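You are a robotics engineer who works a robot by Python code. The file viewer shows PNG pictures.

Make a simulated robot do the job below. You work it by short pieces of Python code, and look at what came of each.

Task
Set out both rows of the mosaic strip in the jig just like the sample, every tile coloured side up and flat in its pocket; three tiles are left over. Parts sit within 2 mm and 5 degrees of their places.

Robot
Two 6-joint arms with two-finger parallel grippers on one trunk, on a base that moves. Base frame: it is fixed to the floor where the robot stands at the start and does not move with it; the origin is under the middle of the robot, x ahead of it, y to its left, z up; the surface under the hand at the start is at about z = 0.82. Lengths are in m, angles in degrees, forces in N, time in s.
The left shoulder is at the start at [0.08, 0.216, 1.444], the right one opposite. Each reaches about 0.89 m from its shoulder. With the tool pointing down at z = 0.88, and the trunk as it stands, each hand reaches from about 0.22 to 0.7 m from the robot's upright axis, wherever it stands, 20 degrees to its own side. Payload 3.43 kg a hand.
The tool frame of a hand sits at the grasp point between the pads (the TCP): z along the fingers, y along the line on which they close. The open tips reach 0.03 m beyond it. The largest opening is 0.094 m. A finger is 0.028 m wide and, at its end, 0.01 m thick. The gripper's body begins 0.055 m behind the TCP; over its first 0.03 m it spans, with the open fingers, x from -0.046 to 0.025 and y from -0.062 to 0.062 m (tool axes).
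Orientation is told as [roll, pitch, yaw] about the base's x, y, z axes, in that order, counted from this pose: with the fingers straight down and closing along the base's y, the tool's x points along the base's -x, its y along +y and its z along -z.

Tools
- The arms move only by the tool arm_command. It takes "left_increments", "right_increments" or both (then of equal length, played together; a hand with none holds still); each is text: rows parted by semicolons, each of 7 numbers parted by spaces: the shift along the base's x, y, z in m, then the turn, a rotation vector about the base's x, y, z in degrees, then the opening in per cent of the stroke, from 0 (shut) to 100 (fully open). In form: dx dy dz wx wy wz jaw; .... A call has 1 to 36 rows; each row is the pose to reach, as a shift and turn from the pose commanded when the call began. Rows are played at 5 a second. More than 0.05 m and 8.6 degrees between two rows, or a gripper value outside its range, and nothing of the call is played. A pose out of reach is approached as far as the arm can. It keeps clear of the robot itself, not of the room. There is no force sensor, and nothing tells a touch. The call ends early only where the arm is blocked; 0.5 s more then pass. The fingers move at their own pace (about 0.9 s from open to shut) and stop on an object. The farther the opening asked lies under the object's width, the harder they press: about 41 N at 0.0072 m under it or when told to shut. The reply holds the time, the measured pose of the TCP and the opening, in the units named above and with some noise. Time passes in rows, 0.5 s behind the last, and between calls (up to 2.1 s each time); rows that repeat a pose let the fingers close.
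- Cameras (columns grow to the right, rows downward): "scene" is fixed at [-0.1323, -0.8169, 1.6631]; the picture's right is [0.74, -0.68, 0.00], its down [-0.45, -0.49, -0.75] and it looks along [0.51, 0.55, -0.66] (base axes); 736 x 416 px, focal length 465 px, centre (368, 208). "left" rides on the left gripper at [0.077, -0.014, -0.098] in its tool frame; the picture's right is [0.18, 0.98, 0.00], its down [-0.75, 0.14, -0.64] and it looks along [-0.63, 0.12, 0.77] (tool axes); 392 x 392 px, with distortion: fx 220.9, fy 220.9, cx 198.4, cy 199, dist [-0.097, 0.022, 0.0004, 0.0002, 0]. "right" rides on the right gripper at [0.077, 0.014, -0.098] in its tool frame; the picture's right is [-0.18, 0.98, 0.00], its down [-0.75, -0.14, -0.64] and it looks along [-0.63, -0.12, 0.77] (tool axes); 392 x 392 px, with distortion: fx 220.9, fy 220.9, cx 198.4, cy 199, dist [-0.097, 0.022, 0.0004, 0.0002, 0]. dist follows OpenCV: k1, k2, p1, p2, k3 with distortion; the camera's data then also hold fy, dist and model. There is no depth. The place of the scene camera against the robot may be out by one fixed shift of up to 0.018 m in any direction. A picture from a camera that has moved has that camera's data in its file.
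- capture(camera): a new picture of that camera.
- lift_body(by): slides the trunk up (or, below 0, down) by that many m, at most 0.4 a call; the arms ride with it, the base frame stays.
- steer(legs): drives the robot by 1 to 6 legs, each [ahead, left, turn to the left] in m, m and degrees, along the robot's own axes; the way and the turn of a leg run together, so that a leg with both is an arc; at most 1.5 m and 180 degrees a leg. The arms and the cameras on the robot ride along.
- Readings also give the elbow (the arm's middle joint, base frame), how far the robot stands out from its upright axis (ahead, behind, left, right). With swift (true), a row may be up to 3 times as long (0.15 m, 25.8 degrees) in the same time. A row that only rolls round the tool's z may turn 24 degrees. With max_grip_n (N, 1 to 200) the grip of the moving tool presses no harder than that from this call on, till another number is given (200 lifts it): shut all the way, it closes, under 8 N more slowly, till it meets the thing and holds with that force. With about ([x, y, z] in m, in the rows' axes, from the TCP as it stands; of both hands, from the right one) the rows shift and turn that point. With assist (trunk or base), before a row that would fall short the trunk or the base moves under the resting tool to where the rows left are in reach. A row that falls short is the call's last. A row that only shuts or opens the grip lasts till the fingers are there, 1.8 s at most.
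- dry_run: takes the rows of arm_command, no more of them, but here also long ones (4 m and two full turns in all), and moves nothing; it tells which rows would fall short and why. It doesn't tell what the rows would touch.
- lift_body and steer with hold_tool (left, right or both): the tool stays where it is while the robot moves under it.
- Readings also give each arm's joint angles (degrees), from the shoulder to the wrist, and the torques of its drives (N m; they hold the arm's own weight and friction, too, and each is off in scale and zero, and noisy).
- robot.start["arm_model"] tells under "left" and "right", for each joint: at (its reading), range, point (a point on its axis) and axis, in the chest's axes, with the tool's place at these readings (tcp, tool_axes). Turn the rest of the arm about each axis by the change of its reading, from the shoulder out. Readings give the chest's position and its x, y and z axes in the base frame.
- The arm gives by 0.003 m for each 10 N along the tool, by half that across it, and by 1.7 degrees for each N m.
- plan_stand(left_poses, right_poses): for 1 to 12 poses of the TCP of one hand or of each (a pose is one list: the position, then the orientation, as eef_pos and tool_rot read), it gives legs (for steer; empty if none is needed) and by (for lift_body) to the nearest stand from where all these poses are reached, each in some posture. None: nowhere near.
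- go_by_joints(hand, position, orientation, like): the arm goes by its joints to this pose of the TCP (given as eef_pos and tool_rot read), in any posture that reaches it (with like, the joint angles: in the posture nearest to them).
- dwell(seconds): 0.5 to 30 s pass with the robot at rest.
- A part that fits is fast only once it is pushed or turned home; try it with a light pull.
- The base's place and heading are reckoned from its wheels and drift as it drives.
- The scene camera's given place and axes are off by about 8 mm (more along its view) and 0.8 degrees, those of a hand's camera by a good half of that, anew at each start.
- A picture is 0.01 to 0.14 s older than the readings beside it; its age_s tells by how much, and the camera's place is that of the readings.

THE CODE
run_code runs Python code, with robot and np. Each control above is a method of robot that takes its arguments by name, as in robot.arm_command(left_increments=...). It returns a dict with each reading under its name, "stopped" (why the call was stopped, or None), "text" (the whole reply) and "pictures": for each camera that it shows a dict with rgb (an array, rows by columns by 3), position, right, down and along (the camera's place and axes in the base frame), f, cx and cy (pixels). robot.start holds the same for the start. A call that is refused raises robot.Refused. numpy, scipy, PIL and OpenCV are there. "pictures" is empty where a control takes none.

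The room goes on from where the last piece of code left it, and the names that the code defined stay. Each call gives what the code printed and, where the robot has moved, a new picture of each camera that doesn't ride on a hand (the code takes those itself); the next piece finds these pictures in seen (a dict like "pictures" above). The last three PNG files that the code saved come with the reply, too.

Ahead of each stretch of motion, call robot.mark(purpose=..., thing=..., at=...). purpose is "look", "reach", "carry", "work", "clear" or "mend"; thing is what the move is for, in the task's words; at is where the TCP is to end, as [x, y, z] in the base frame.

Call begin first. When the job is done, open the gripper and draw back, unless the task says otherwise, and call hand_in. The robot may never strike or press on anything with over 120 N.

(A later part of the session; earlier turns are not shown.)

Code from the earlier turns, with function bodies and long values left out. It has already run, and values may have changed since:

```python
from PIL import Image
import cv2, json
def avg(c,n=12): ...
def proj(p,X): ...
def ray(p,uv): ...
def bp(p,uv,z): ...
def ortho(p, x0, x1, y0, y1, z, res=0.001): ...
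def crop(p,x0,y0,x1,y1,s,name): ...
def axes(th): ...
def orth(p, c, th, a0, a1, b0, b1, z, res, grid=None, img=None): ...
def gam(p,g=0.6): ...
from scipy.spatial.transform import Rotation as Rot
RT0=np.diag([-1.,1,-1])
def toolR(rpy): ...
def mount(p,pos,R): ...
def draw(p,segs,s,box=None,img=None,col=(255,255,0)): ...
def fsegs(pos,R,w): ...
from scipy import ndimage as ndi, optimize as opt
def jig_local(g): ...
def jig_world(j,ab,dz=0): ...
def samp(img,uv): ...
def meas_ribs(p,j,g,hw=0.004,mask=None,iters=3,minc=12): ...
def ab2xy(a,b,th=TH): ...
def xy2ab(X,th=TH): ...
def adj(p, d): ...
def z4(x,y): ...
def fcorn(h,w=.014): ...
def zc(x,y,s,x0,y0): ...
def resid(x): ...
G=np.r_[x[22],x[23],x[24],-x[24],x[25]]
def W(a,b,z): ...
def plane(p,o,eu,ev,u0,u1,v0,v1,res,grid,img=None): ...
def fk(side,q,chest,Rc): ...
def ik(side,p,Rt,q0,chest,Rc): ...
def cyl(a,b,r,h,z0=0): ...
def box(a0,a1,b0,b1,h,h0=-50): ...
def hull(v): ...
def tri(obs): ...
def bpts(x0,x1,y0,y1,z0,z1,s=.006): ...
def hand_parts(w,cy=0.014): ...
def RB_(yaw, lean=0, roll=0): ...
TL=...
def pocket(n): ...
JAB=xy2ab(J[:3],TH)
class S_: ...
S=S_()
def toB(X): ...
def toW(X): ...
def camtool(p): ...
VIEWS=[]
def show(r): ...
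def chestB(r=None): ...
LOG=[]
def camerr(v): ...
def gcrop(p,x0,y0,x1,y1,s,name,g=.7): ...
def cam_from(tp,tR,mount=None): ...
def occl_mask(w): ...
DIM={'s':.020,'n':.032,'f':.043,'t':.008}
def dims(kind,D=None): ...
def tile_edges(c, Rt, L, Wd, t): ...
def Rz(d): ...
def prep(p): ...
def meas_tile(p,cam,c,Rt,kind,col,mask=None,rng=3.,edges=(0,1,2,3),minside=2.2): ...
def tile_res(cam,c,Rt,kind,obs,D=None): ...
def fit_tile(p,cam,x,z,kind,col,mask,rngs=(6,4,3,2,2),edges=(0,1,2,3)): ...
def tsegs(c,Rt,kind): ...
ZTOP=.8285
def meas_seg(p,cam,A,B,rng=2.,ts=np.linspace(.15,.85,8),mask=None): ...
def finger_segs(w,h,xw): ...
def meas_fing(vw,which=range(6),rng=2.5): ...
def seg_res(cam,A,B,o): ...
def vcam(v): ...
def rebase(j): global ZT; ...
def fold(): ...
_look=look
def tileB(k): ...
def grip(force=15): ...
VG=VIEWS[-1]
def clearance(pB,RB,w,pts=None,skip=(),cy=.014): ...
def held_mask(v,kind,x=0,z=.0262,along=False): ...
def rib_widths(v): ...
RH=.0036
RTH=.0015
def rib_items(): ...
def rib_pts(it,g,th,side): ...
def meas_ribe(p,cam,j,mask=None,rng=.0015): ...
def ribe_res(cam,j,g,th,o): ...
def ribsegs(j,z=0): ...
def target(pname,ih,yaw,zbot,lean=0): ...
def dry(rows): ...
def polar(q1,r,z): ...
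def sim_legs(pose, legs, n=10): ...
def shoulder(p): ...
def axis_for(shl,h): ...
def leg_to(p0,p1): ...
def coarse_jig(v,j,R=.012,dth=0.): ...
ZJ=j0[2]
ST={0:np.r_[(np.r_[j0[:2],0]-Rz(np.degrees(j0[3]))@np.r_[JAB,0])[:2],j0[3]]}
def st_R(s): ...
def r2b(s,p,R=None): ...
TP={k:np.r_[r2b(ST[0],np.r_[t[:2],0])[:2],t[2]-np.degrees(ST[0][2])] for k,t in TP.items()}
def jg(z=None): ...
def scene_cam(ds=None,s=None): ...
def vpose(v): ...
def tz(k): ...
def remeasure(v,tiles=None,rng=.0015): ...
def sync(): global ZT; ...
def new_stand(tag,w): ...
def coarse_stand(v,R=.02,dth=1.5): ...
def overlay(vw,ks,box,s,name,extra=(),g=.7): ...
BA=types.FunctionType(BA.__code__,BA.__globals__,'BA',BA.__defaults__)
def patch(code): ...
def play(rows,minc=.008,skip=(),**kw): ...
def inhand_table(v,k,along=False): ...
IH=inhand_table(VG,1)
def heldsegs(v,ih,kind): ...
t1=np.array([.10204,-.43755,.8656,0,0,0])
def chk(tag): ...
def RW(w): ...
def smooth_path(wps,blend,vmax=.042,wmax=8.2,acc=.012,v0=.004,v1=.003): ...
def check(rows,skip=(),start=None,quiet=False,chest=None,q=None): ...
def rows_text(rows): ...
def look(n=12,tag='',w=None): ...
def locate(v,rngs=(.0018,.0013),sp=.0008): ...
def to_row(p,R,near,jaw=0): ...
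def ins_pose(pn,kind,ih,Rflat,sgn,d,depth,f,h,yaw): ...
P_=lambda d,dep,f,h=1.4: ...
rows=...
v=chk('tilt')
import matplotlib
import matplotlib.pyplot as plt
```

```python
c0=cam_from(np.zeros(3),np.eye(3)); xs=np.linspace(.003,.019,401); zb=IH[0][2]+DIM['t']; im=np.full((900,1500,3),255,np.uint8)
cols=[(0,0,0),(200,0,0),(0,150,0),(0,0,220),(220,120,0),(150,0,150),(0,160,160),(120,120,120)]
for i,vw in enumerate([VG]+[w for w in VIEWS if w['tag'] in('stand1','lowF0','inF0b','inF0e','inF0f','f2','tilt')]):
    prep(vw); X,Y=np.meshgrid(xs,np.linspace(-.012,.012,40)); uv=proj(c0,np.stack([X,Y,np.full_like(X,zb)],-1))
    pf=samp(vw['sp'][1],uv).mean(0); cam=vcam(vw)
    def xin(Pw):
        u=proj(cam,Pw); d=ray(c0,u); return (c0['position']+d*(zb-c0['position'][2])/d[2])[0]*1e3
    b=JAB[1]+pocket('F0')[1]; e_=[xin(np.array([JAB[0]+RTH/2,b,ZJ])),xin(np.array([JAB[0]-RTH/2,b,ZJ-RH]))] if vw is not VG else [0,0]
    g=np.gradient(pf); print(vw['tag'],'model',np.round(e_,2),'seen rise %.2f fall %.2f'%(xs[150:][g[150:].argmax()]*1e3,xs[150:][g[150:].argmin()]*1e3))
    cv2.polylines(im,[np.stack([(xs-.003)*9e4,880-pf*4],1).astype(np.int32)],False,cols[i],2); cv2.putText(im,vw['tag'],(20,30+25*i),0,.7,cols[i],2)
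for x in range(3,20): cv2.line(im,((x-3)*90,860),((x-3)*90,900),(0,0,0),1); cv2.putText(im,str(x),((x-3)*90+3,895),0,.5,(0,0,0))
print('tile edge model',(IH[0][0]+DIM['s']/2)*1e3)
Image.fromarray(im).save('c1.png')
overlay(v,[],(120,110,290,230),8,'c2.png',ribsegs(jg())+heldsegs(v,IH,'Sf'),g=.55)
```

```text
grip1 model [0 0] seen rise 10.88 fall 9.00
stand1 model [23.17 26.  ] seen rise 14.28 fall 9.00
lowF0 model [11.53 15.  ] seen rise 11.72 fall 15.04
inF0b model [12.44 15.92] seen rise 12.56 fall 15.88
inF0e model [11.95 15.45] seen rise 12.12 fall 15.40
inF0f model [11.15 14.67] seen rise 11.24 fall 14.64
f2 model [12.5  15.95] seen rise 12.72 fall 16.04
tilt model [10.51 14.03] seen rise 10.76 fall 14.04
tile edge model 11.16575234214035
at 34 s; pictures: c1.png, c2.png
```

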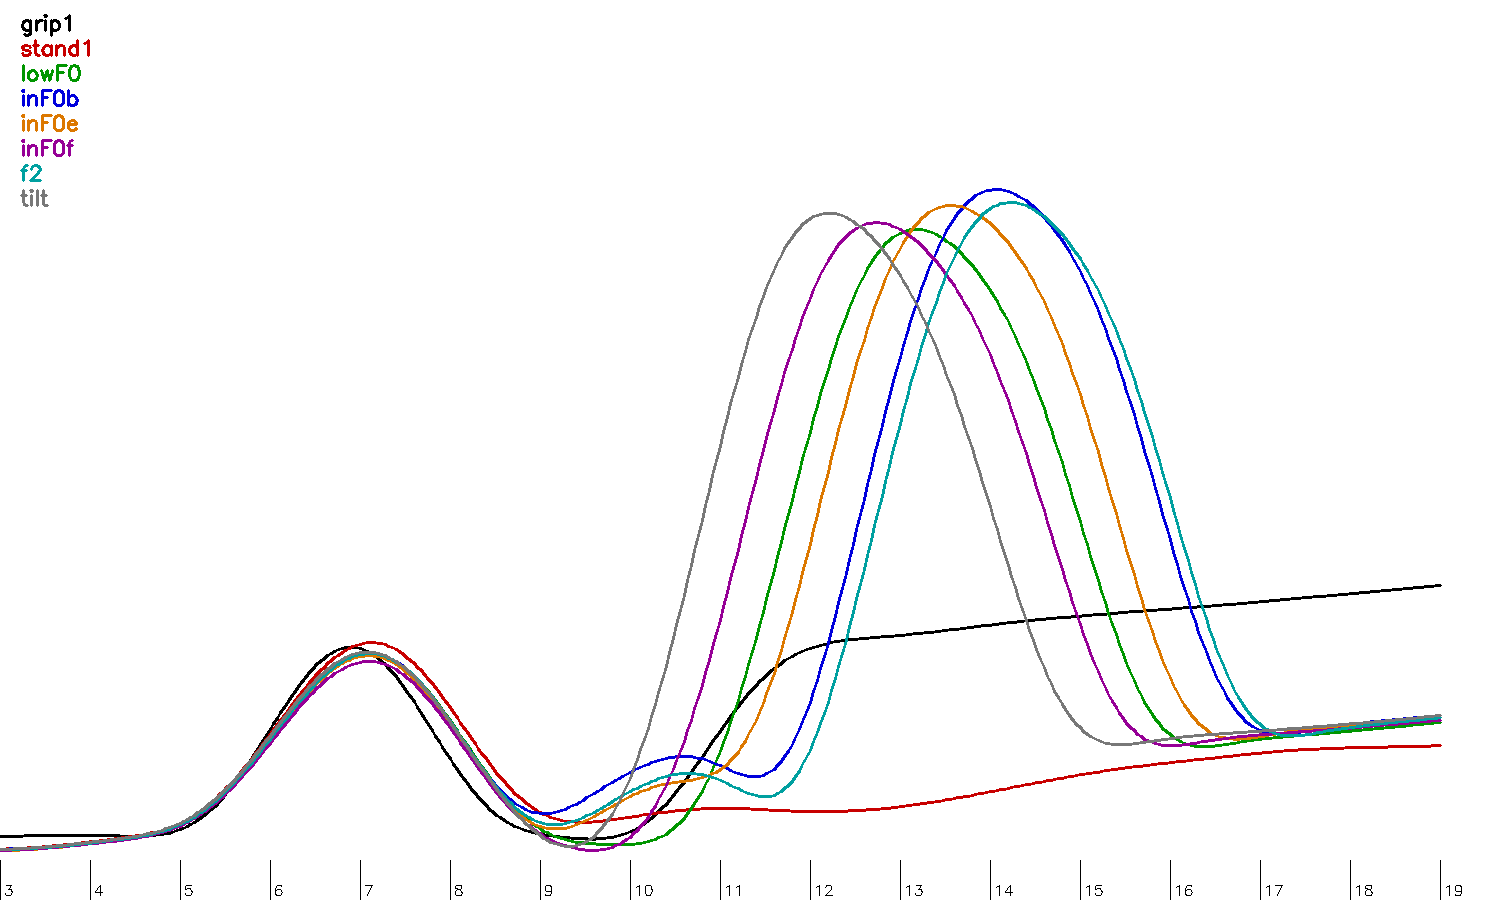

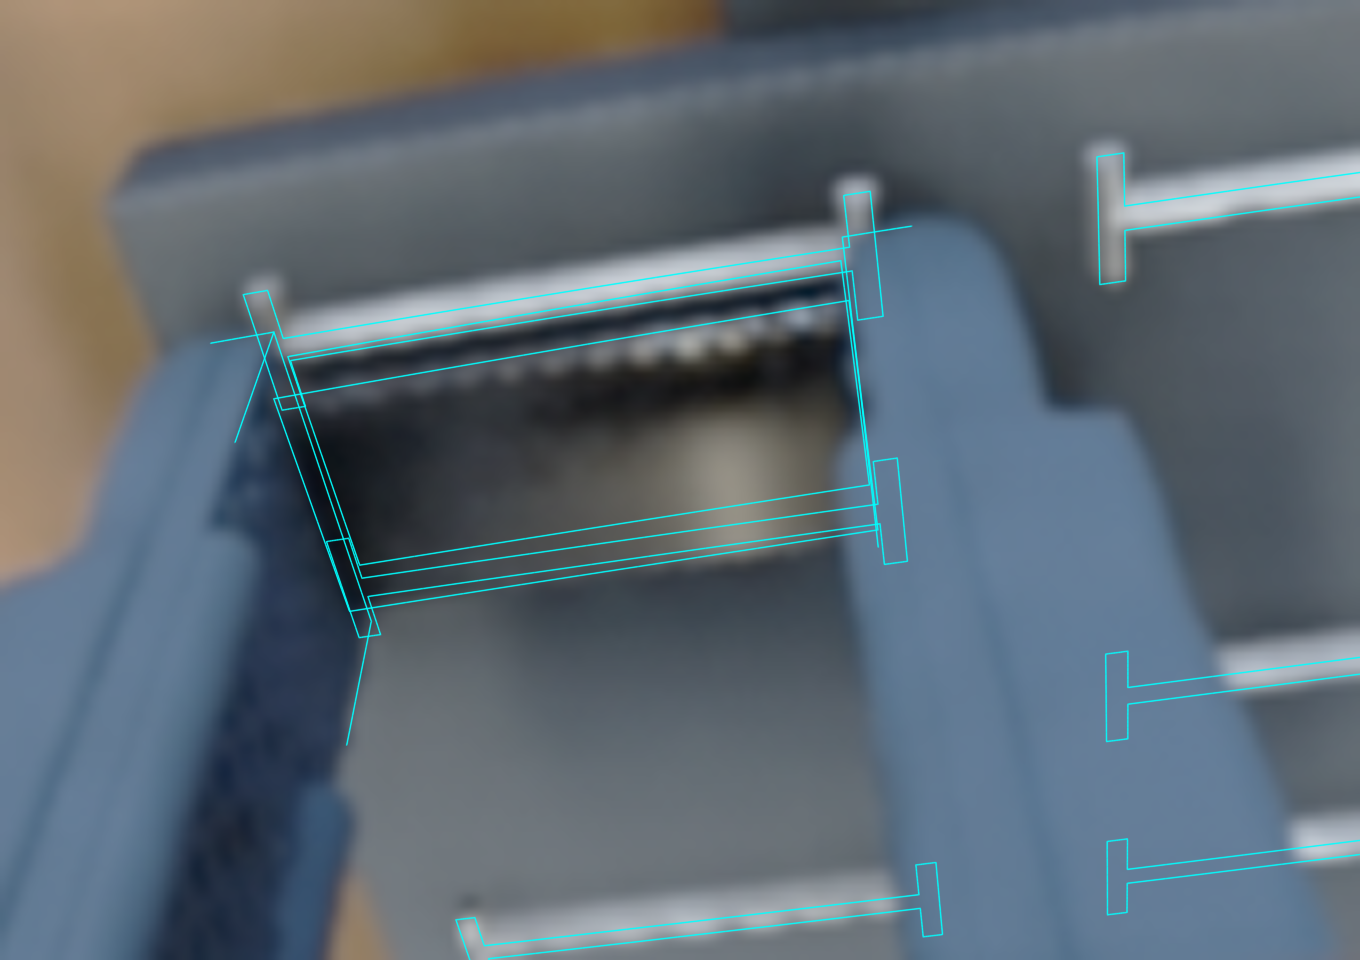

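```python
t1=np.array([.10215,-.4374,.8652,0,0,0,0]); t0=S.cmd.copy(); t0[2]=.8653
play([t0,t1,t1],skip=('jig',))
v=chk('f3'); print(S.r['right_joint torques'])
```

```text
3 rows ik 0.0000 q [  60.    6.   99. -104. -126.] [  60.    6.   99. -104. -126.] [('board1', 51, 'finger', 0)]
  t 34.9 err [-3.   0.3  0.6] open 0.0413 chest z 1.3838 tq [0.23, 10.93, 0.23, 8.46]
  located: n 16 rms 0.31 off mm [-1.7  -0.37  0.45] sd [0.21 0.23 0.34] deg [0.01 0.13 0.19]
  rel centre [-1.59 -0.22  0.85] [59.9, 5.6, 0.0, 99.1, 0.0, -104.6, -126.3] 0.027
[0.23, 10.93, 0.23, 8.46, -0.02, 0.09, -0.12]
at 35 s; pictures: scene
```

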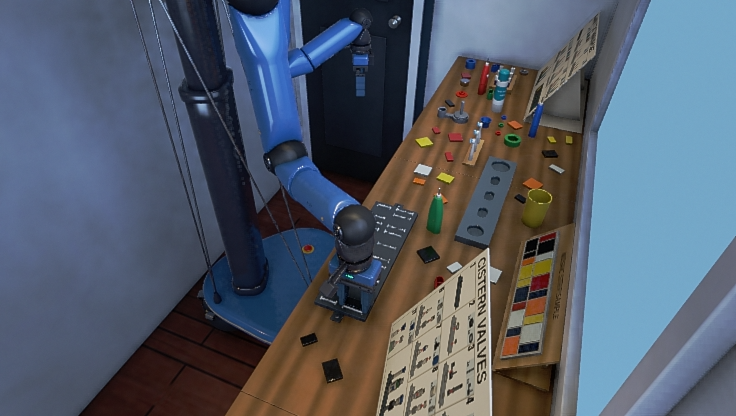

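```python
ch_,Rc_=chestB()
vs={round(w['r']['clock'],1):w for w in VIEWS if w['stand']==1}
for c,r in LOG:
    if r['clock']<26.5: continue
    c=np.r_[c,np.zeros(7-len(c))]; q,e_,_=ik('right',c[:3],RW(c),r['right_joint angles'],ch_,Rc_); w=vs.get(round(r['clock'],1))
    print(r['clock'],'cmd',((c[:3]-[.10204,-.43755,.8648])*1e3).round(2),'act',((vpose(w)[0]-[.10204,-.43755,.8648])*1e3).round(2) if w else None,'qik',q[[0,1,3,4,5,6]].round(2),'q',np.array(r['right_joint angles'])[[0,1,3,4,5,6]],r['robot x, y, heading'])
```

```text
27.0 cmd [0.   0.   1.78] act [-0.86 -0.16  1.5 ] qik [  59.71    5.63   99.06   -0.01 -104.68 -125.9 ] q [  59.7    5.7   99.1   -0.2 -104.8 -126.1] [0.4394, 0.2452, -40.8]
27.6 cmd [ 0.87  0.17 -1.16] act [0.71 0.15 0.1 ] qik [  59.62    5.46   98.73   -0.01 -104.19 -125.81] q [  59.6    5.4   99.2   -0.2 -104.6 -126. ] [0.4394, 0.2452, -40.8]
28.1 cmd [ 0.17  0.17 -1.96] act [0.51 0.12 0.02] qik [  59.7     5.51   98.52   -0.01 -104.03 -125.9 ] q [  59.6    5.6   98.9   -0.1 -104.5 -126.1] [0.4395, 0.2452, -40.8]
28.8 cmd [-0.24  0.17  1.  ] act [-0.63 -0.52  1.02] qik [  59.75    5.61   98.94   -0.01 -104.54 -125.95] q [  59.6    5.6   99.1   -0.2 -104.7 -126.1] [0.4394, 0.2451, -40.8]
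29.7 cmd [ 0.25  0.68 -1.4 ] act [0.25 0.71 0.03] qik [  59.74    5.45   98.7    -0.01 -104.15 -125.93] q [  59.7    5.4   99.1   -0.2 -104.5 -126.1] [0.4394, 0.2452, -40.8]
30.5 cmd [-0.04  0.   -1.4 ] act [-0.54 -0.68 -0.  ] qik [  59.71    5.56   98.56   -0.01 -104.12 -125.91] q [  59.7    5.7   98.9   -0.2 -104.5 -126.1] [0.4394, 0.2452, -40.8]
31.2 cmd [ 0.26  0.4  -1.4 ] act [-0.46 -0.63 -0.01] qik [  59.71    5.48   98.66   -0.01 -104.14 -125.91] q [  59.6    5.6   99.    -0.2 -104.4 -126. ] [0.4394, 0.2451, -40.8]
31.8 cmd [0.  0.  0.8] act [ 0.43 -0.59  0.79] qik [  59.71    5.6    98.91   -0.01 -104.51 -125.9 ] q [  59.5    5.5   99.2   -0.2 -104.7 -125.9] [0.4395, 0.2452, -40.8]
34.2 cmd [-0.2  -0.2  -1.52] act [-1.23 -0.09  0.23] qik [  59.71    5.6    98.5    -0.02 -104.09 -125.91] q [  59.9    5.5   99.1    0.  -104.2 -126.3] [0.4394, 0.2451, -40.8]
34.9 cmd [0.11 0.15 0.4 ] act [-1.59 -0.22  0.85] qik [  59.71    5.57   98.88   -0.02 -104.44 -125.9 ] q [  59.9    5.6   99.1    0.  -104.6 -126.3] [0.4394, 0.2452, -40.8]
at 35 s; pictures: none, as the robot has not moved
```

```python
t1=S.cmd.copy(); t1[0]+=.0012; t1[1]+=.0002; t1[2]-=.0001
play([t1,t1],skip=('jig',))
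v=chk('f4'); print(S.r['right_joint torques'])
```

```text
2 rows ik 0.0000 q [  60.    5.   99. -104. -126.] [  60.    5.   99. -104. -126.] [('board1', 51, 'finger', 0)]
  t 35.4 err [-0.7 -0.1  1. ] open 0.0413 chest z 1.3838 tq [-0.65, 11.14, 0.4, 8.06]
  located: n 16 rms 0.24 off mm [-0.72  0.32  0.16] sd [0.21 0.22 0.33] deg [-0.08  0.12  0.15]
  rel centre [0.59 0.67 0.46] [59.7, 5.3, 0.0, 99.4, 0.0, -104.6, -126.2] 0.025
[-0.65, 11.14, 0.4, 8.06, -0.09, 0.03, -0.1]
at 35 s; pictures: scene
```

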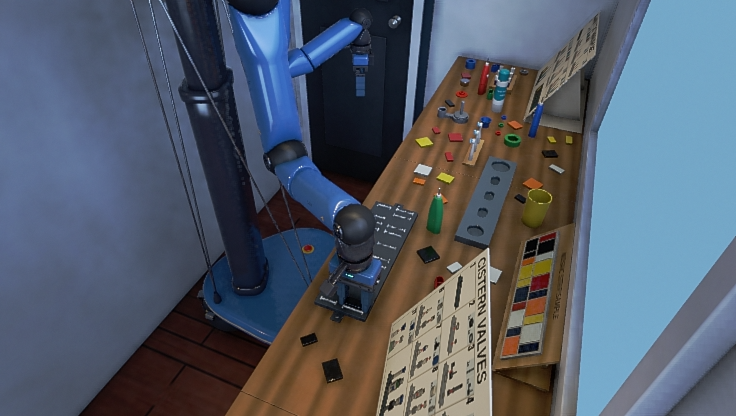

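```python
t1=np.array([.10204+.00055,-.43755+.00015,.8651,0,0,0,0])
play([t1,t1],skip=('jig',))
v=chk('f5')
```

```text
2 rows ik 0.0000 q [  60.    5.   99. -104. -126.] [  60.    6.   99. -104. -126.] [('board1', 51, 'finger', 0)]
  t 35.9 err [-1.2  0.4  0.8] open 0.0413 chest z 1.3838 tq [0.35, 11.27, 0.28, 7.8]
  located: n 16 rms 0.27 off mm [-1.03 -0.08  0.06] sd [0.21 0.22 0.34] deg [-0.12  0.11  0.21]
  rel centre [-0.48  0.07  0.36] [59.8, 5.5, 0.0, 99.2, 0.0, -104.5, -126.2] 0.023
at 36 s; pictures: scene
```

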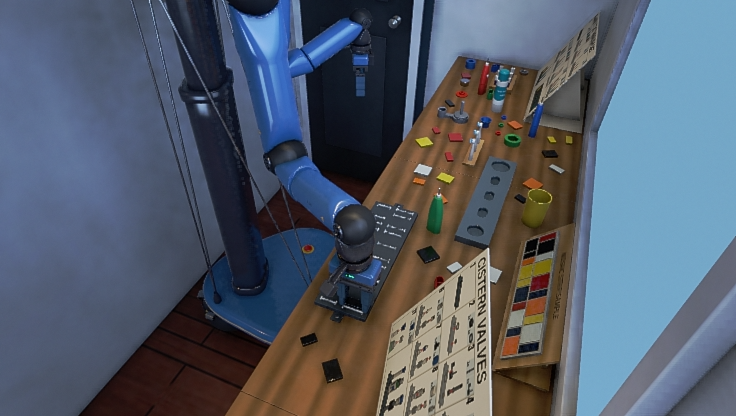

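```python
def release(w):
    r=robot.arm_command(right_increments='0 0 0 0 0 0 %.2f'%(w/94*100)); S.r=r; S.cmd=S.cmd.copy(); S.cmd[5]=w
    LOG.append((S.cmd.copy(),{k:v for k,v in r.items() if k!='pictures'})); print('  release t',r['clock'],r['stopped'],r['right_opening'])
robot.mark(purpose='clear',thing='long black tile in far row pocket 1',at=list(toW(S.cmd[:3])))
release(51)
v=look(24,'relF0'); held_mask(v,'Sf',IH[0][0],IH[0][2]+.003); locate(v,sp=.0015)
TL['F0']=TL[1]; TP['F0']=np.r_[JAB+pocket('F0'),90]
overlay(v,['F0'],(120,110,290,230),8,'c1.png',ribsegs(jg()),g=.55); gcrop(v,120,110,290,230,8,'c2.png',.55)
```

```text
release t 36.7 None 0.0515
  located: n 16 rms 0.34 off mm [-1.03 -0.25  0.81] sd [0.23 0.22 0.38] deg [-0.03  0.09  0.21]
at 37 s; pictures: scene, c1.png, c2.png
```

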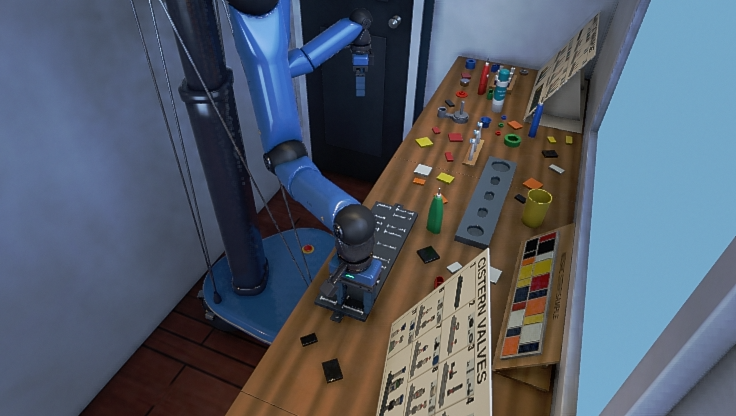

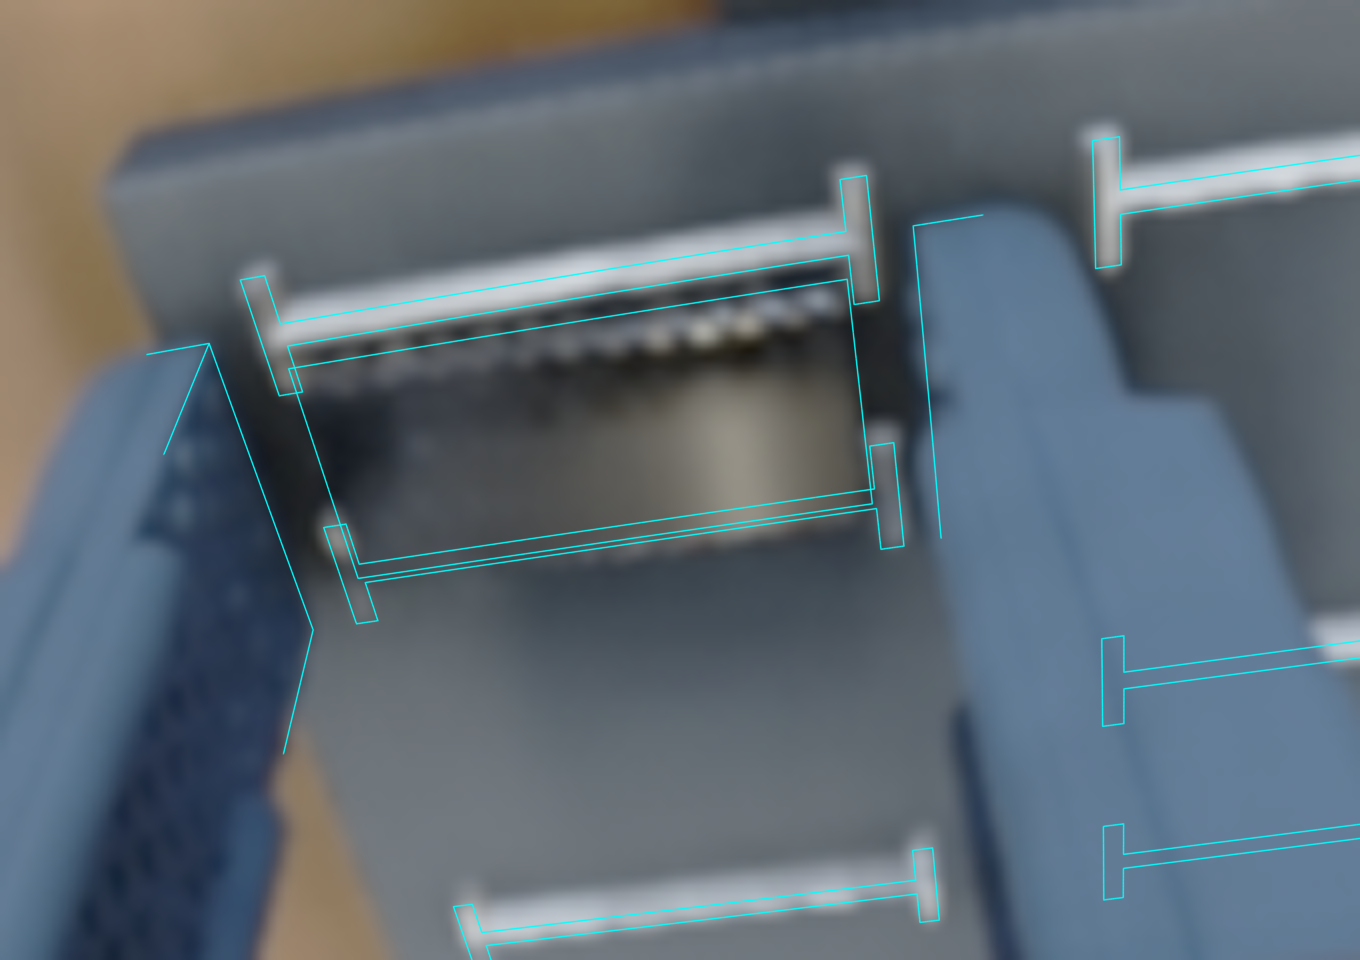

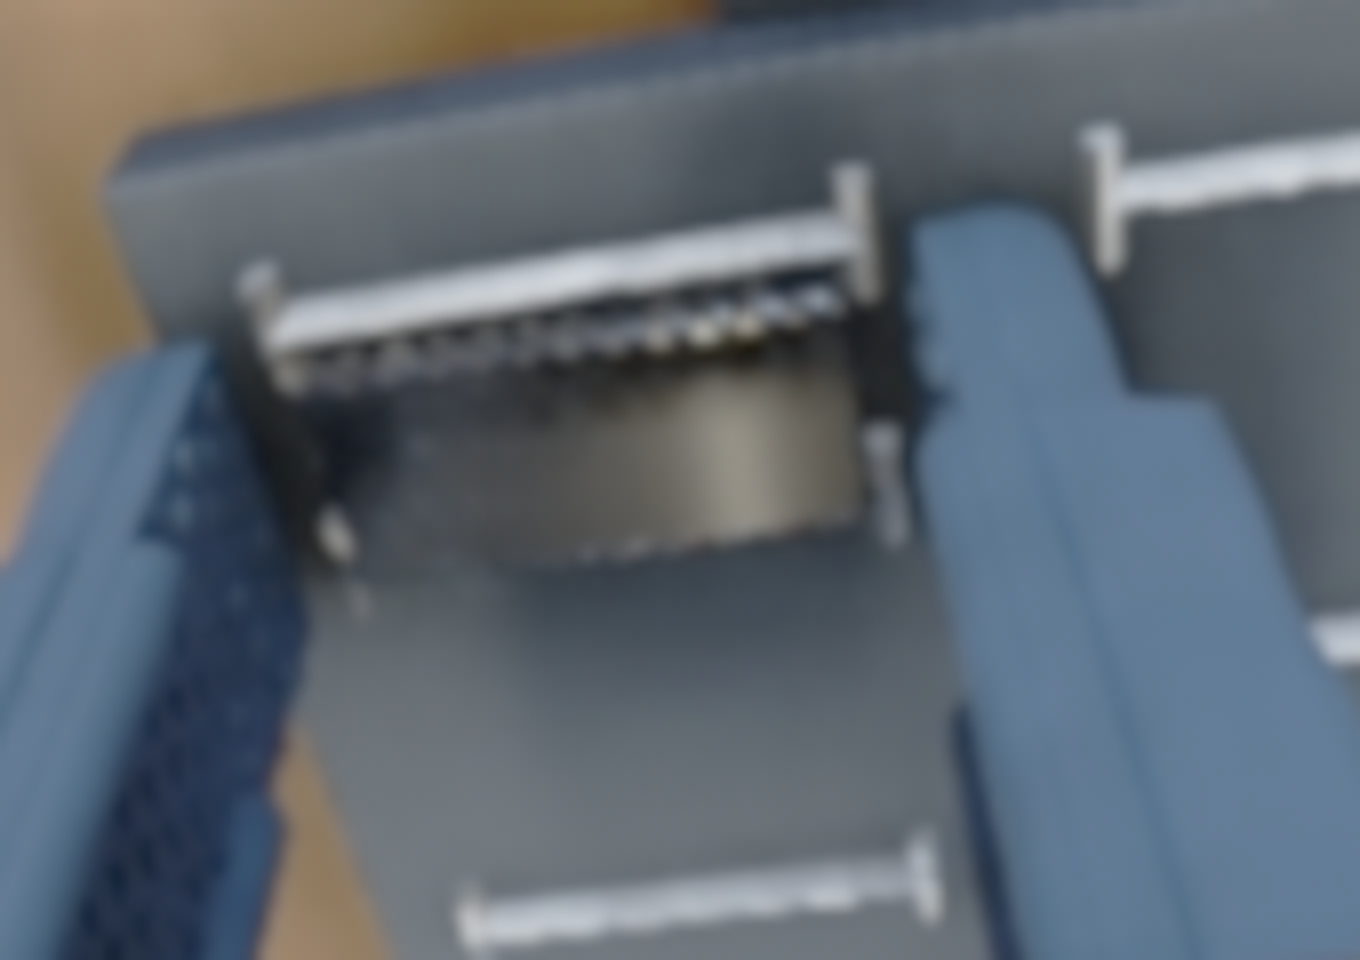

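```python
PLT=np.array([.0775,.4385,-.4685,-.3485,ZJ-.0036,.012])  # a0,a1,b0,b1,ztop,thickness
def plate_edges(x):
    a0,a1,b0,b1,z,t=x; C=np.array([[a0,b0,z],[a1,b0,z],[a1,b1,z],[a0,b1,z]]); return C
def meas_plate(v,x,rng):
    cam=vcam(v); C=plate_edges(x); out=[]; ctr=C.mean(0)
    for e in range(4):
        A,B=C[e],C[(e+1)%4]; n=(A+B)/2-ctr; n/=np.linalg.norm(n); tan=(cam['position']-A)@n/(cam['position'][2]-x[4])
        ts=np.linspace(.02,.98,60) if e%2==0 else np.r_[np.linspace(.05,.35,8),np.linspace(.65,.95,8)]
        for lev in ((0,) if tan<0 else (0,1) if tan>.25 else ()):
            for t in ts:
                P0=A*(1-t)+B*t-[0,0,lev*x[5]]; d=(B-A)/np.linalg.norm(B-A)*.002
                if np.linalg.norm((P0-cam['position'])[:2])>1.2*(cam['position'][2]-x[4]): continue
                o=meas_seg(v,cam,P0-d,P0+d,rng if tan<0 else min(rng,2),[.5],v['mask'])
                if len(o): out.append((e,lev,t,*o[0,1:]))
    return np.array(out).reshape(-1,7)
PV=[w for w in VIEWS if w['tag'] in('start','low','hover1b','way1','hoverF0','stand1','lowF0','f2')]
for rng in(4,2.5,2):
    ob=[meas_plate(w,PLT,rng) for w in PV]
    def f(x):
        C=plate_edges(x); r=[]
        for w,o in zip(PV,ob):
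            e=o[:,0].astype(int); X=C[e]*(1-o[:,2:3])+C[(e+1)%4]*o[:,2:3]; X[:,2]-=o[:,1]*x[5]; r.append(((proj(vcam(w),X)-o[:,3:5])*o[:,5:7]).sum(1))
        return np.concatenate(r)
    s=opt.least_squares(f,PLT,x_scale=1e-3,loss='cauchy',f_scale=.3); PLT=s.x
print([len(o) for o in ob],(PLT*1e3).round(2),(np.sqrt(np.diag(np.linalg.inv(s.jac.T@s.jac)))*.4e3).round(2),np.median(np.abs(s.fun)),'ZJ',ZJ,'ZTOP',ZTOP)
C=plate_edges(PLT); sg=[np.r_[C,C[:1]],np.r_[C,C[:1]]-[0,0,PLT[5]]]
overlay(PV[2],[],(290,0,392,70),12,'c1.png',sg+ribsegs(jg())); overlay(PV[-2],[],(120,40,340,150),7,'c2.png',sg)
```

```text
[47, 44, 11, 30, 57, 57, 50, 51] [  76.3   439.41 -470.72 -351.11  829.5     9.56] [0.07 0.09 0.09 0.09 0.17 0.19] 0.12435949175701135 ZJ 0.8335560338445797 ZTOP 0.8242470688814796
at 37 s; pictures: c1.png, c2.png
```

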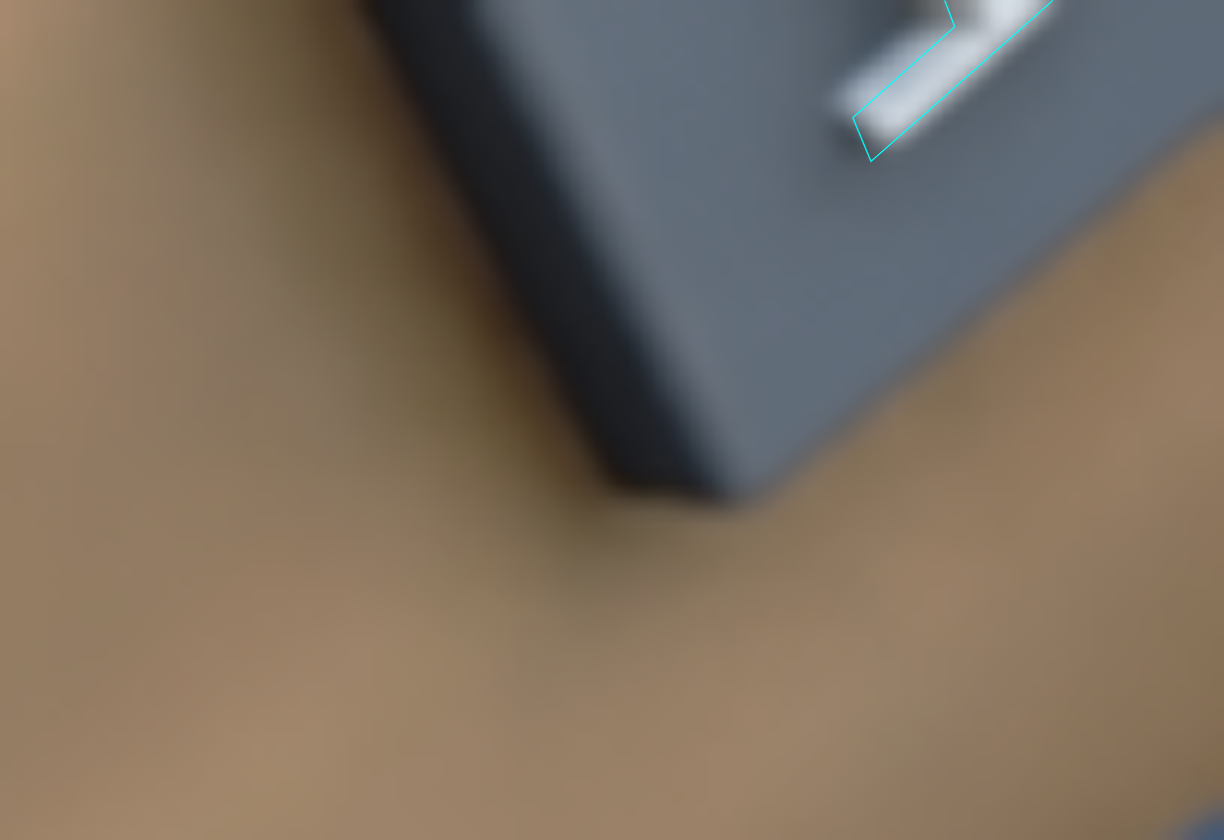

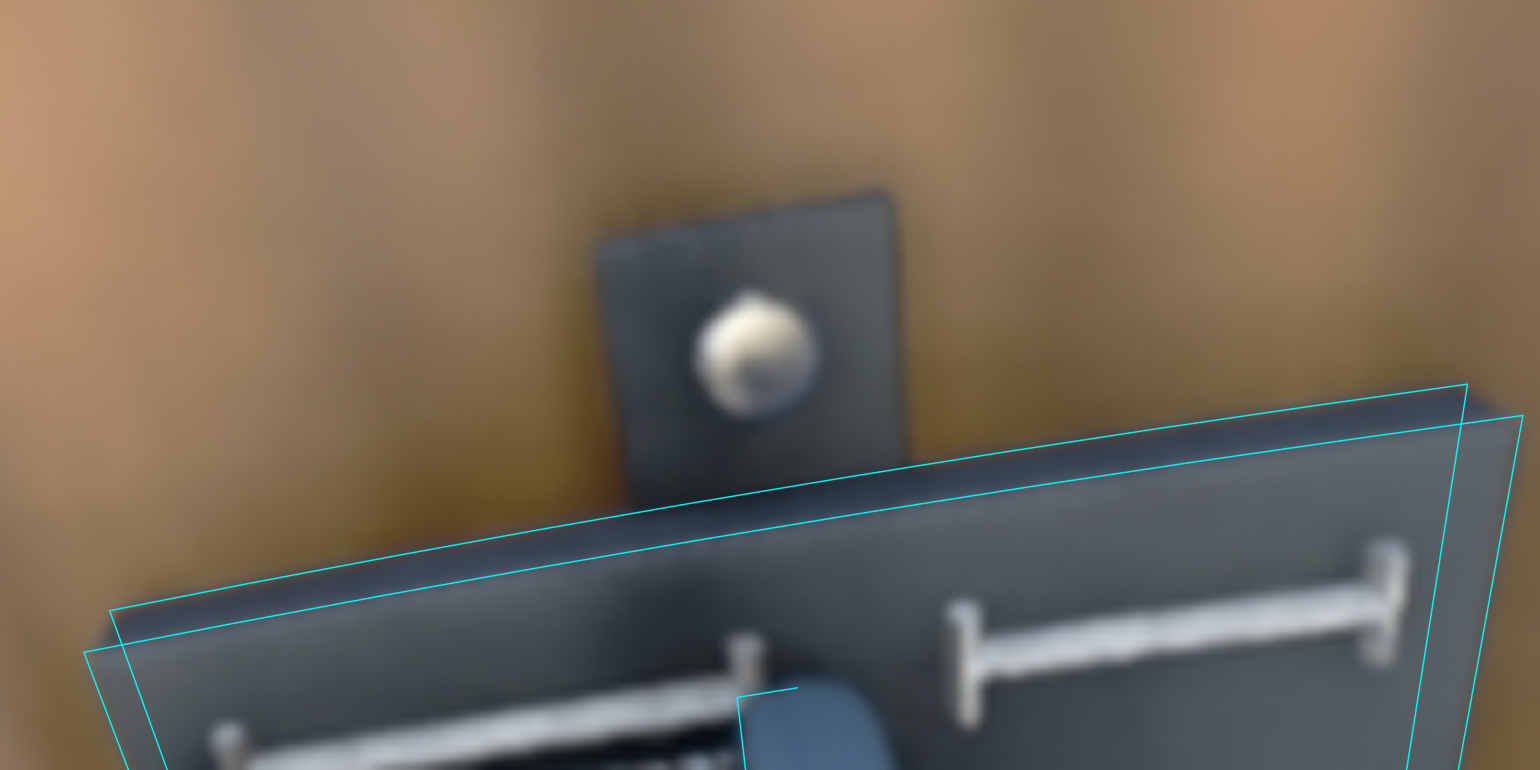

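```python
VREL0=v
KEEP=[w for w in VIEWS if w['stand']==0 or w['tag'] in('stand1','lowF0','inF0d','f2','f3','f4','f5')]
BA(KEEP,sp=.0006)
ZC=0.8648; ZGR=0.8520
SEQ=[]
def yaw_near(t,near): return near+(t-near+180)%360-180
def reach_rows(k,yaw,zc=.885,zh=.874,dx=0,dy=0,lean=0,open_=14,via=(),along=False,blend=None,lift=.012):
    L,Wd=dims(TL[k][1]); w=(Wd if along else L)*1e3+open_; c=S.cmd
    R=RB_(yaw,lean); p=np.r_[TP[k][:2],zh]+RB_(yaw)@[dx,dy,0]
    wps=[c,np.r_[c[:2],c[2]+lift,c[3:]]]
    d=p[:2]-c[:2]; n=np.linalg.norm(d); u=d/n
    if not via:
        wps+=[np.r_[c[:2]+u*min(.03,n/3),zc,c[3]+(yaw-c[3])*.08,0,w,0],np.r_[p[:2]-u*min(.025,n/3),zc,yaw-(yaw-c[3])*.02,lean,w,0]]
    else: wps+=[np.r_[x[:4],x[4] if len(x)>4 else 0,w,0] for x in via]
    wps.append(np.r_[p,yaw,lean,w,0])
    return smooth_path(wps,blend or [(.006,.02)]+[.04]*(len(wps)-3))
print(TP[21],TP[22])
robot.mark(purpose='reach',thing='small black tile',at=list(toW(np.r_[TP[21][:2],ZGR])))
for yw in (TP[21][2]+90,TP[21][2]-90):
    rows=reach_rows(21,yw); check(rows); print(dry(rows))
```

```text
mount [ 3.52 -0.04 12.51  6.88 -0.58 -6.8 ] +- [0.26 0.26 0.47 1.69 1.72 1.11]
ds [12.74 -1.65 10.5  -6.47  4.11 -9.82] +- [4.2  4.21 3.61 3.47 3.52 2.88]
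g [ 22.48  44.13   9.03 -53.89   1.9 ] +- [0.03 0.12 0.05 0.13 0.06]
z [824.31 833.68] +- [0.78 0.53]
dim [19.59 31.98 42.13  6.46] +- [0.14 0.19 0.21 0.13]
fing [ 0.61 13.66] +- [0.14 0.08]
S0 [  2.15  -2.48 436.96] +- [0.51 0.69 1.2 ]
off0 [-0.05 -0.03 -0.14] +- [0.38 0.39 0.36]
S1 [  9.53  -4.05 445.37] +- [0.72 0.6  1.89]
off1 [-0.65 -0.62  0.16] +- [0.37 0.35 0.32]
{}
[ -0.01025  -0.3826  -44.60271] [ -0.05334  -0.45692 131.43571]
10 rows ik 0.0838 q [  60.    6.   92. -108. -172.] [  76.   12.  101. -104. -126.] [('jig', 7, 'finger', 0), ('board1', 46, 'finger', 0)]
right hand would fall short: row 7, 8, 9, 10 (row 7: joint 6 at its end (1 is at the shoulder); short by 0.004 m and 2.0 degrees; another posture of the arm reaches the last pose; with assist the robot looks for a place from which the rows are in reach)
20 rows ik 0.0001 q [  60.    6.   92. -108. -126.] [  76.   12.  101. -104.   -8.] [('jig', 8, 'finger', 0), ('board1', 46, 'finger', 0)]
every row is in reach
at 37 s; pictures: scene
```

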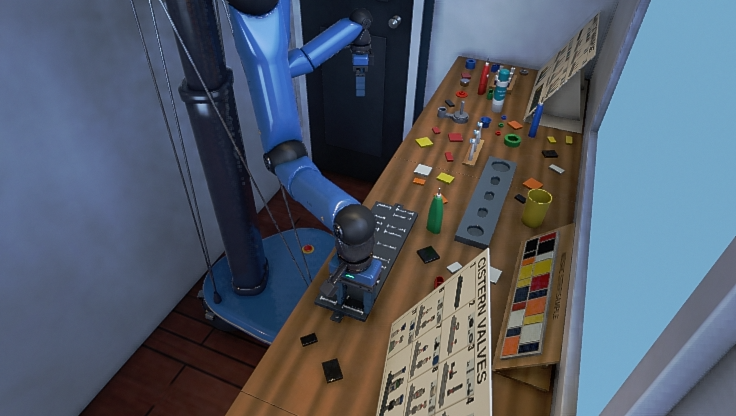

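```python
rows=reach_rows(21,TP[21][2]-90); play(rows,skip=('jig',))
def see_tile(k,tag,others=(),n=12,rngs=(6,4,3,2,2)):
    v=look(n,tag); cam=vcam(v)
    x,obs,rms=fit_tile(v,cam,TP[k],ZTOP,TL[k][1],TL[k][0],v['mask'],rngs)
    print('  tile',k,TL[k][:2],'moved mm',((x-TP[k])[:2]*1e3).round(1),'deg %.1f'%(x[2]-TP[k][2]),'n',len(obs),'rms %.2f'%rms); TP[k]=x; v['tiles'][k]=obs
    return v
v=see_tile(21,'hover21'); overlay(v,[21,22,'F0'],(0,0,392,270),4,'c1.png',ribsegs(jg()))
S2=avg('scene',8); gcrop(S2,250,170,390,380,6,'c2.png')
```

```text
20 rows ik 0.0001 q [  60.    6.   92. -108. -126.] [  76.   12.  101. -104.   -8.] [('board1', 46, 'finger', 0)]
  t 41.1 err [1.1 1.9 1.2] open 0.0462 chest z 1.3838 tq [-0.25, 13.05, 0.11, 7.62]
  tile 21 ('black', 'Sn') moved mm [ 1.1 -2.4] deg 0.6 n 29 rms 0.39
at 41 s; pictures: scene, c1.png, c2.png
```

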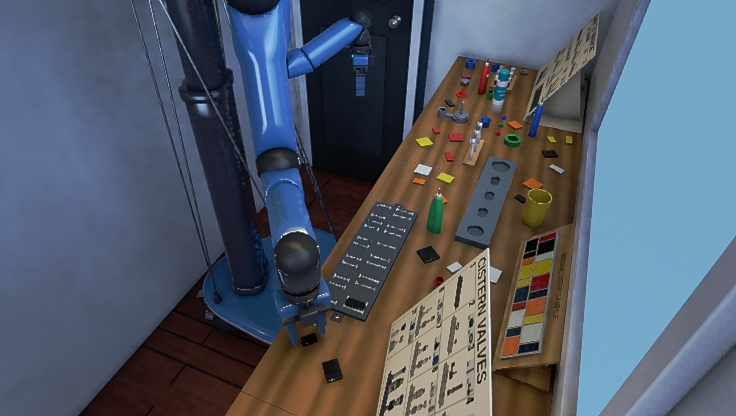

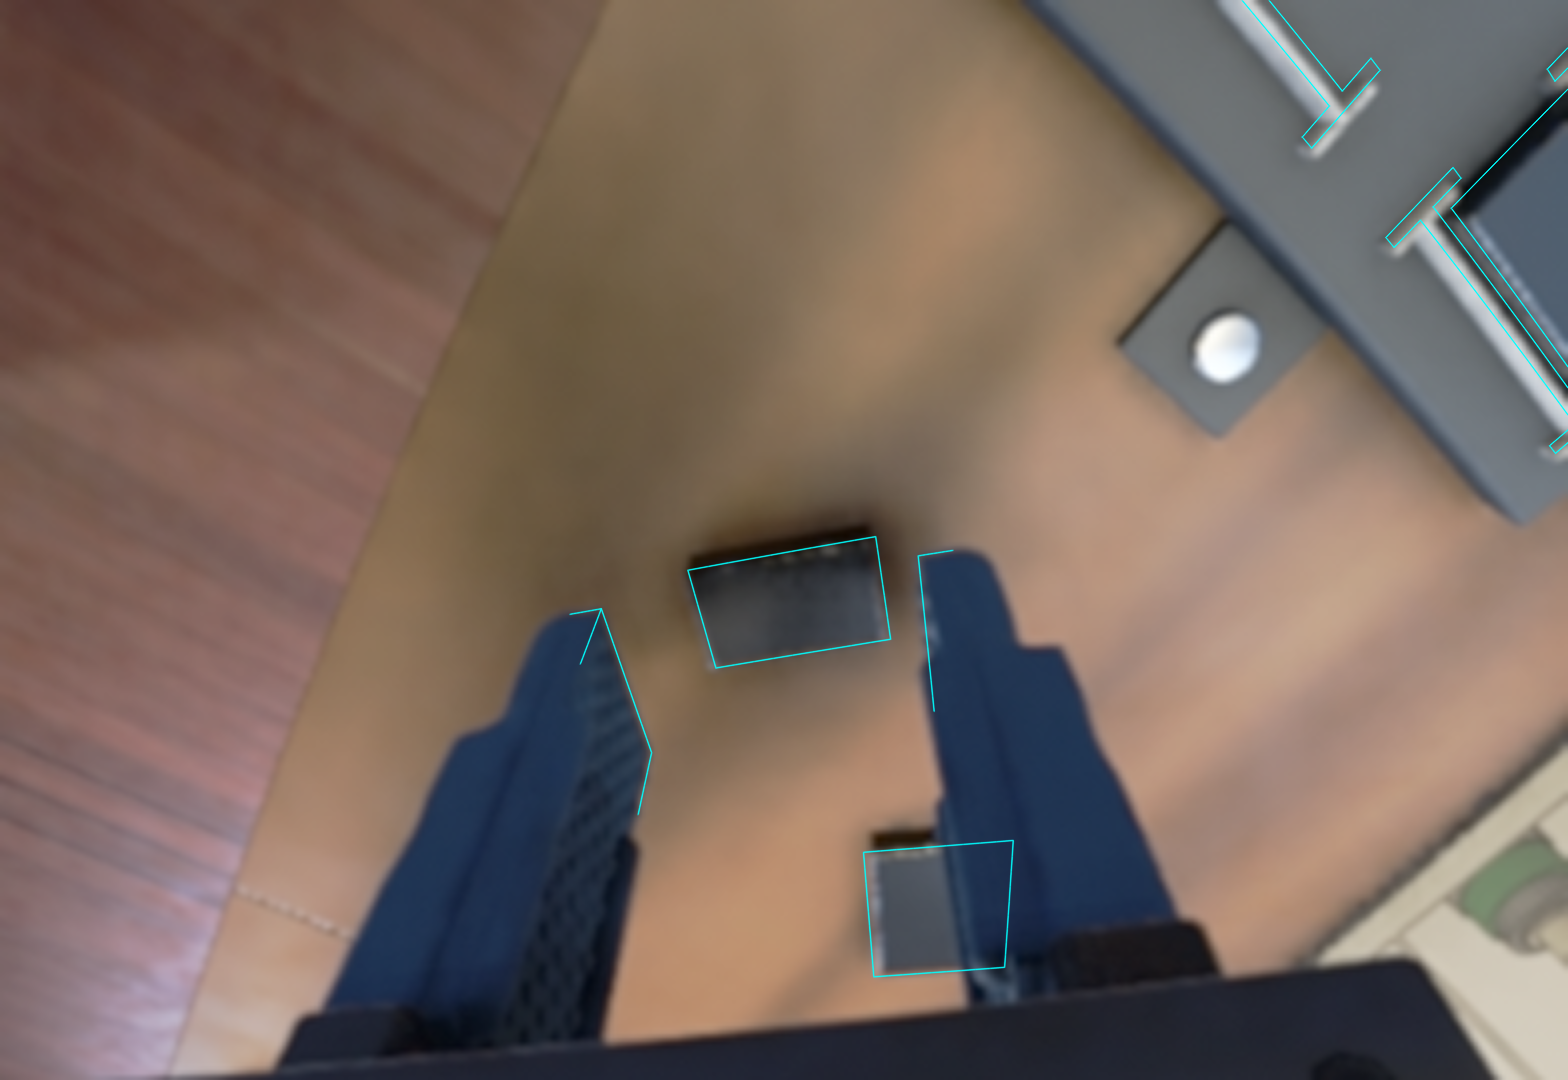

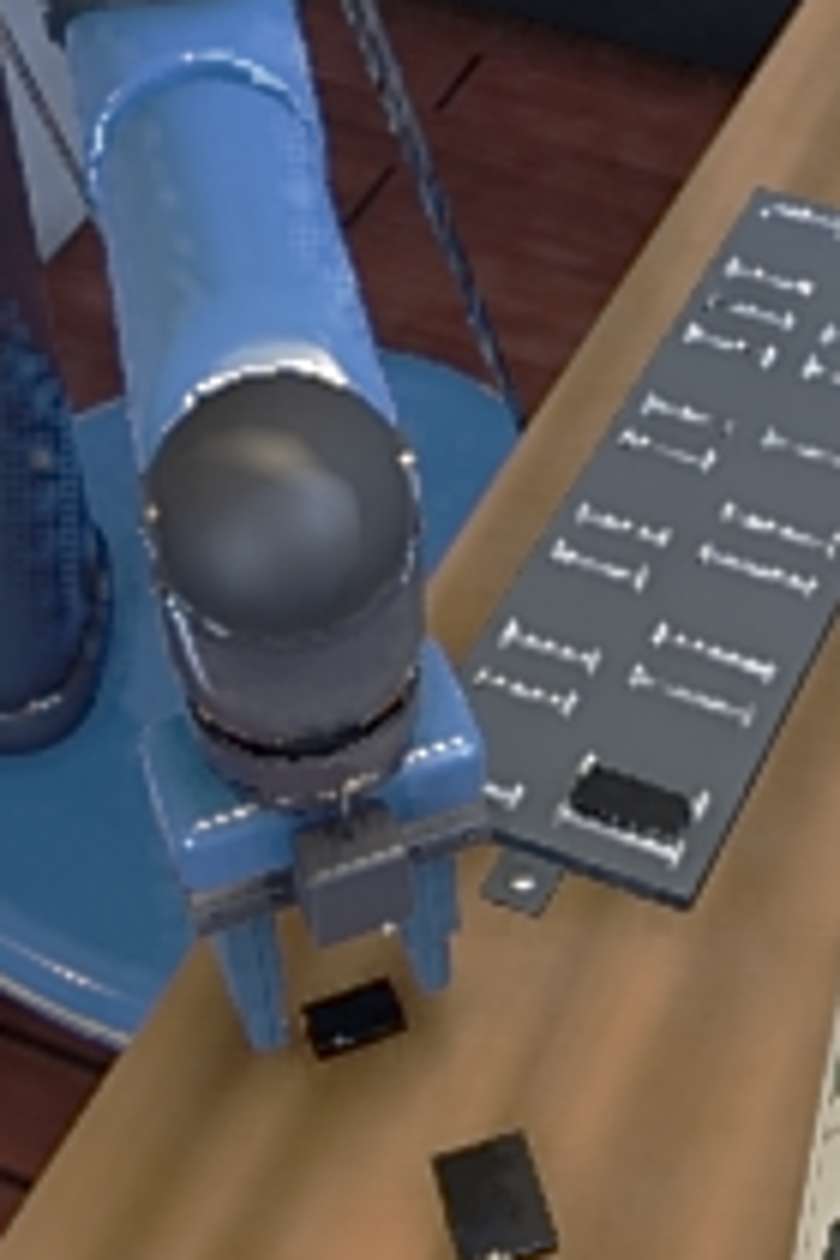

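```python
def placed_mask(v,names):
    cam=vcam(v); m=v['mask'].astype(np.uint8)
    for n in names:
        t,b=tile_edges(np.r_[JAB+pocket(n),ZJ+.004],Rz(90),*(np.array(dims(TL[n][1]))+.0005),.004); uv=proj(cam,np.r_[t,b])
        if np.abs(uv).max()<3000: cv2.fillConvexPoly(m,cv2.convexHull(np.round(uv*8).astype(np.int32)),0,8,3)
    v['rmask']=m>0
PLACED=['F0']
VH21=v; v['sig']=.0008
j,sc=coarse_jig(v,jg(),.005); print((j[:2]-JAB)*1e3,sc); v['d']=np.r_[-(S.BM@np.r_[j[:2]-JAB,0]),0,0,0]
placed_mask(v,PLACED); remeasure(v,[],.0018); print(len(v['ribe']))
KEEP.append(v); meas_fing(v,range(6),1.5); BA(KEEP,verbose=1,sp=.0006); placed_mask(v,PLACED); remeasure(v,[21]); BA(KEEP,verbose=2,sp=.0006)
overlay(v,['F0'],(300,0,392,130),10,'c1.png',ribsegs(jg())); gcrop(v,300,0,392,130,10,'c2.png')
cam=scene_cam(); p_,R_=vpose(v)
def bsegs(x0,x1,y0,y1,z0,z1):
    c=np.array([[x0,y0],[x1,y0],[x1,y1],[x0,y1],[x0,y0]]); return [np.c_[c,np.full(5,z0)],np.c_[c,np.full(5,z1)]]+[np.array([[*k,z0],[*k,z1]]) for k in c[:4]]
sg=[p_+s@R_.T for s in bsegs(-.025,.025,-.05,.05,-.1,-.057)+bsegs(-.046,-.025,-.017,.017,-.1,-.075)]
Image.fromarray(draw(cam,sg,10,(260,240,350,360),gam(S2,.7))).save('c3.png')
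```

```text
[-0.8 -2.2] 461.12744
4
mount [ 3.66 -0.07 12.28  6.48 -1.29 -7.15] +- [0.25 0.25 0.37 1.65 1.66 1.07]
ds [ 12.14   0.31  11.7   -4.84   4.56 -11.1 ] +- [4.16 3.94 3.3  3.27 3.5  2.77]
g [ 22.49  44.12   9.04 -53.92   1.9 ] +- [0.03 0.12 0.04 0.13 0.06]
z [825.12 833.85] +- [0.64 0.46]
dim [19.5  31.84 41.99  6.43] +- [0.13 0.17 0.19 0.13]
fing [ 0.66 13.66] +- [0.1  0.08]
S0 [  2.12  -2.41 436.66] +- [0.5  0.68 1.17]
off0 [-0.07 -0.02 -0.12] +- [0.38 0.39 0.36]
S1 [  9.22  -4.22 445.88] +- [0.67 0.56 1.83]
off1 [-0.07  0.04  0.01] +- [0.35 0.34 0.31]
{(14, 'pose'): (15, 0.95)}
mount [ 3.66 -0.08 12.27  6.46 -1.28 -7.16] +- [0.25 0.25 0.37 1.65 1.66 1.07]
ds [ 12.12   0.31  11.71  -4.83   4.58 -11.12] +- [4.16 3.94 3.3  3.27 3.5  2.77]
g [ 22.49  44.12   9.04 -53.92   1.9 ] +- [0.03 0.12 0.04 0.13 0.06]
z [825.14 833.86] +- [0.64 0.46]
dim [19.5  31.83 41.98  6.43] +- [0.13 0.17 0.19 0.13]
fing [ 0.66 13.66] +- [0.1  0.08]
S0 [  2.11  -2.42 436.67] +- [0.5  0.68 1.17]
off0 [-0.08 -0.02 -0.12] +- [0.38 0.39 0.36]
S1 [  9.21  -4.22 445.9 ] +- [0.67 0.56 1.83]
off1 [-0.  0.  0.] +- [0.35 0.34 0.31]
v9 [ 0.48 -0.38 -0.07 -0.77  3.26  1.66] +- [0.3  0.29 0.33 1.53 1.57 1.47]
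v10 [1.1  0.11 0.07 1.53 5.   0.55] +- [0.31 0.29 0.33 1.55 1.62 1.43]
v11 [-0.81 -0.62  0.28 -0.91  1.79  3.04] +- [0.31 0.3  0.33 1.53 1.54 1.46]
v12 [-0.21  0.36  0.03 -2.04  1.34  2.45] +- [0.3  0.29 0.33 1.56 1.51 1.46]
v13 [-0.33 -0.11 -0.07 -2.69  0.82  3.56] +- [0.3  0.29 0.33 1.59 1.5  1.49]
v14 [-0.1   1.55  0.15 -1.2  -2.78  2.76] +- [0.41 0.43 0.51 1.59 1.58 1.6 ]
{(14, 'pose'): (15, 0.95)}
at 41 s; pictures: c1.png, c2.png, c3.png
```

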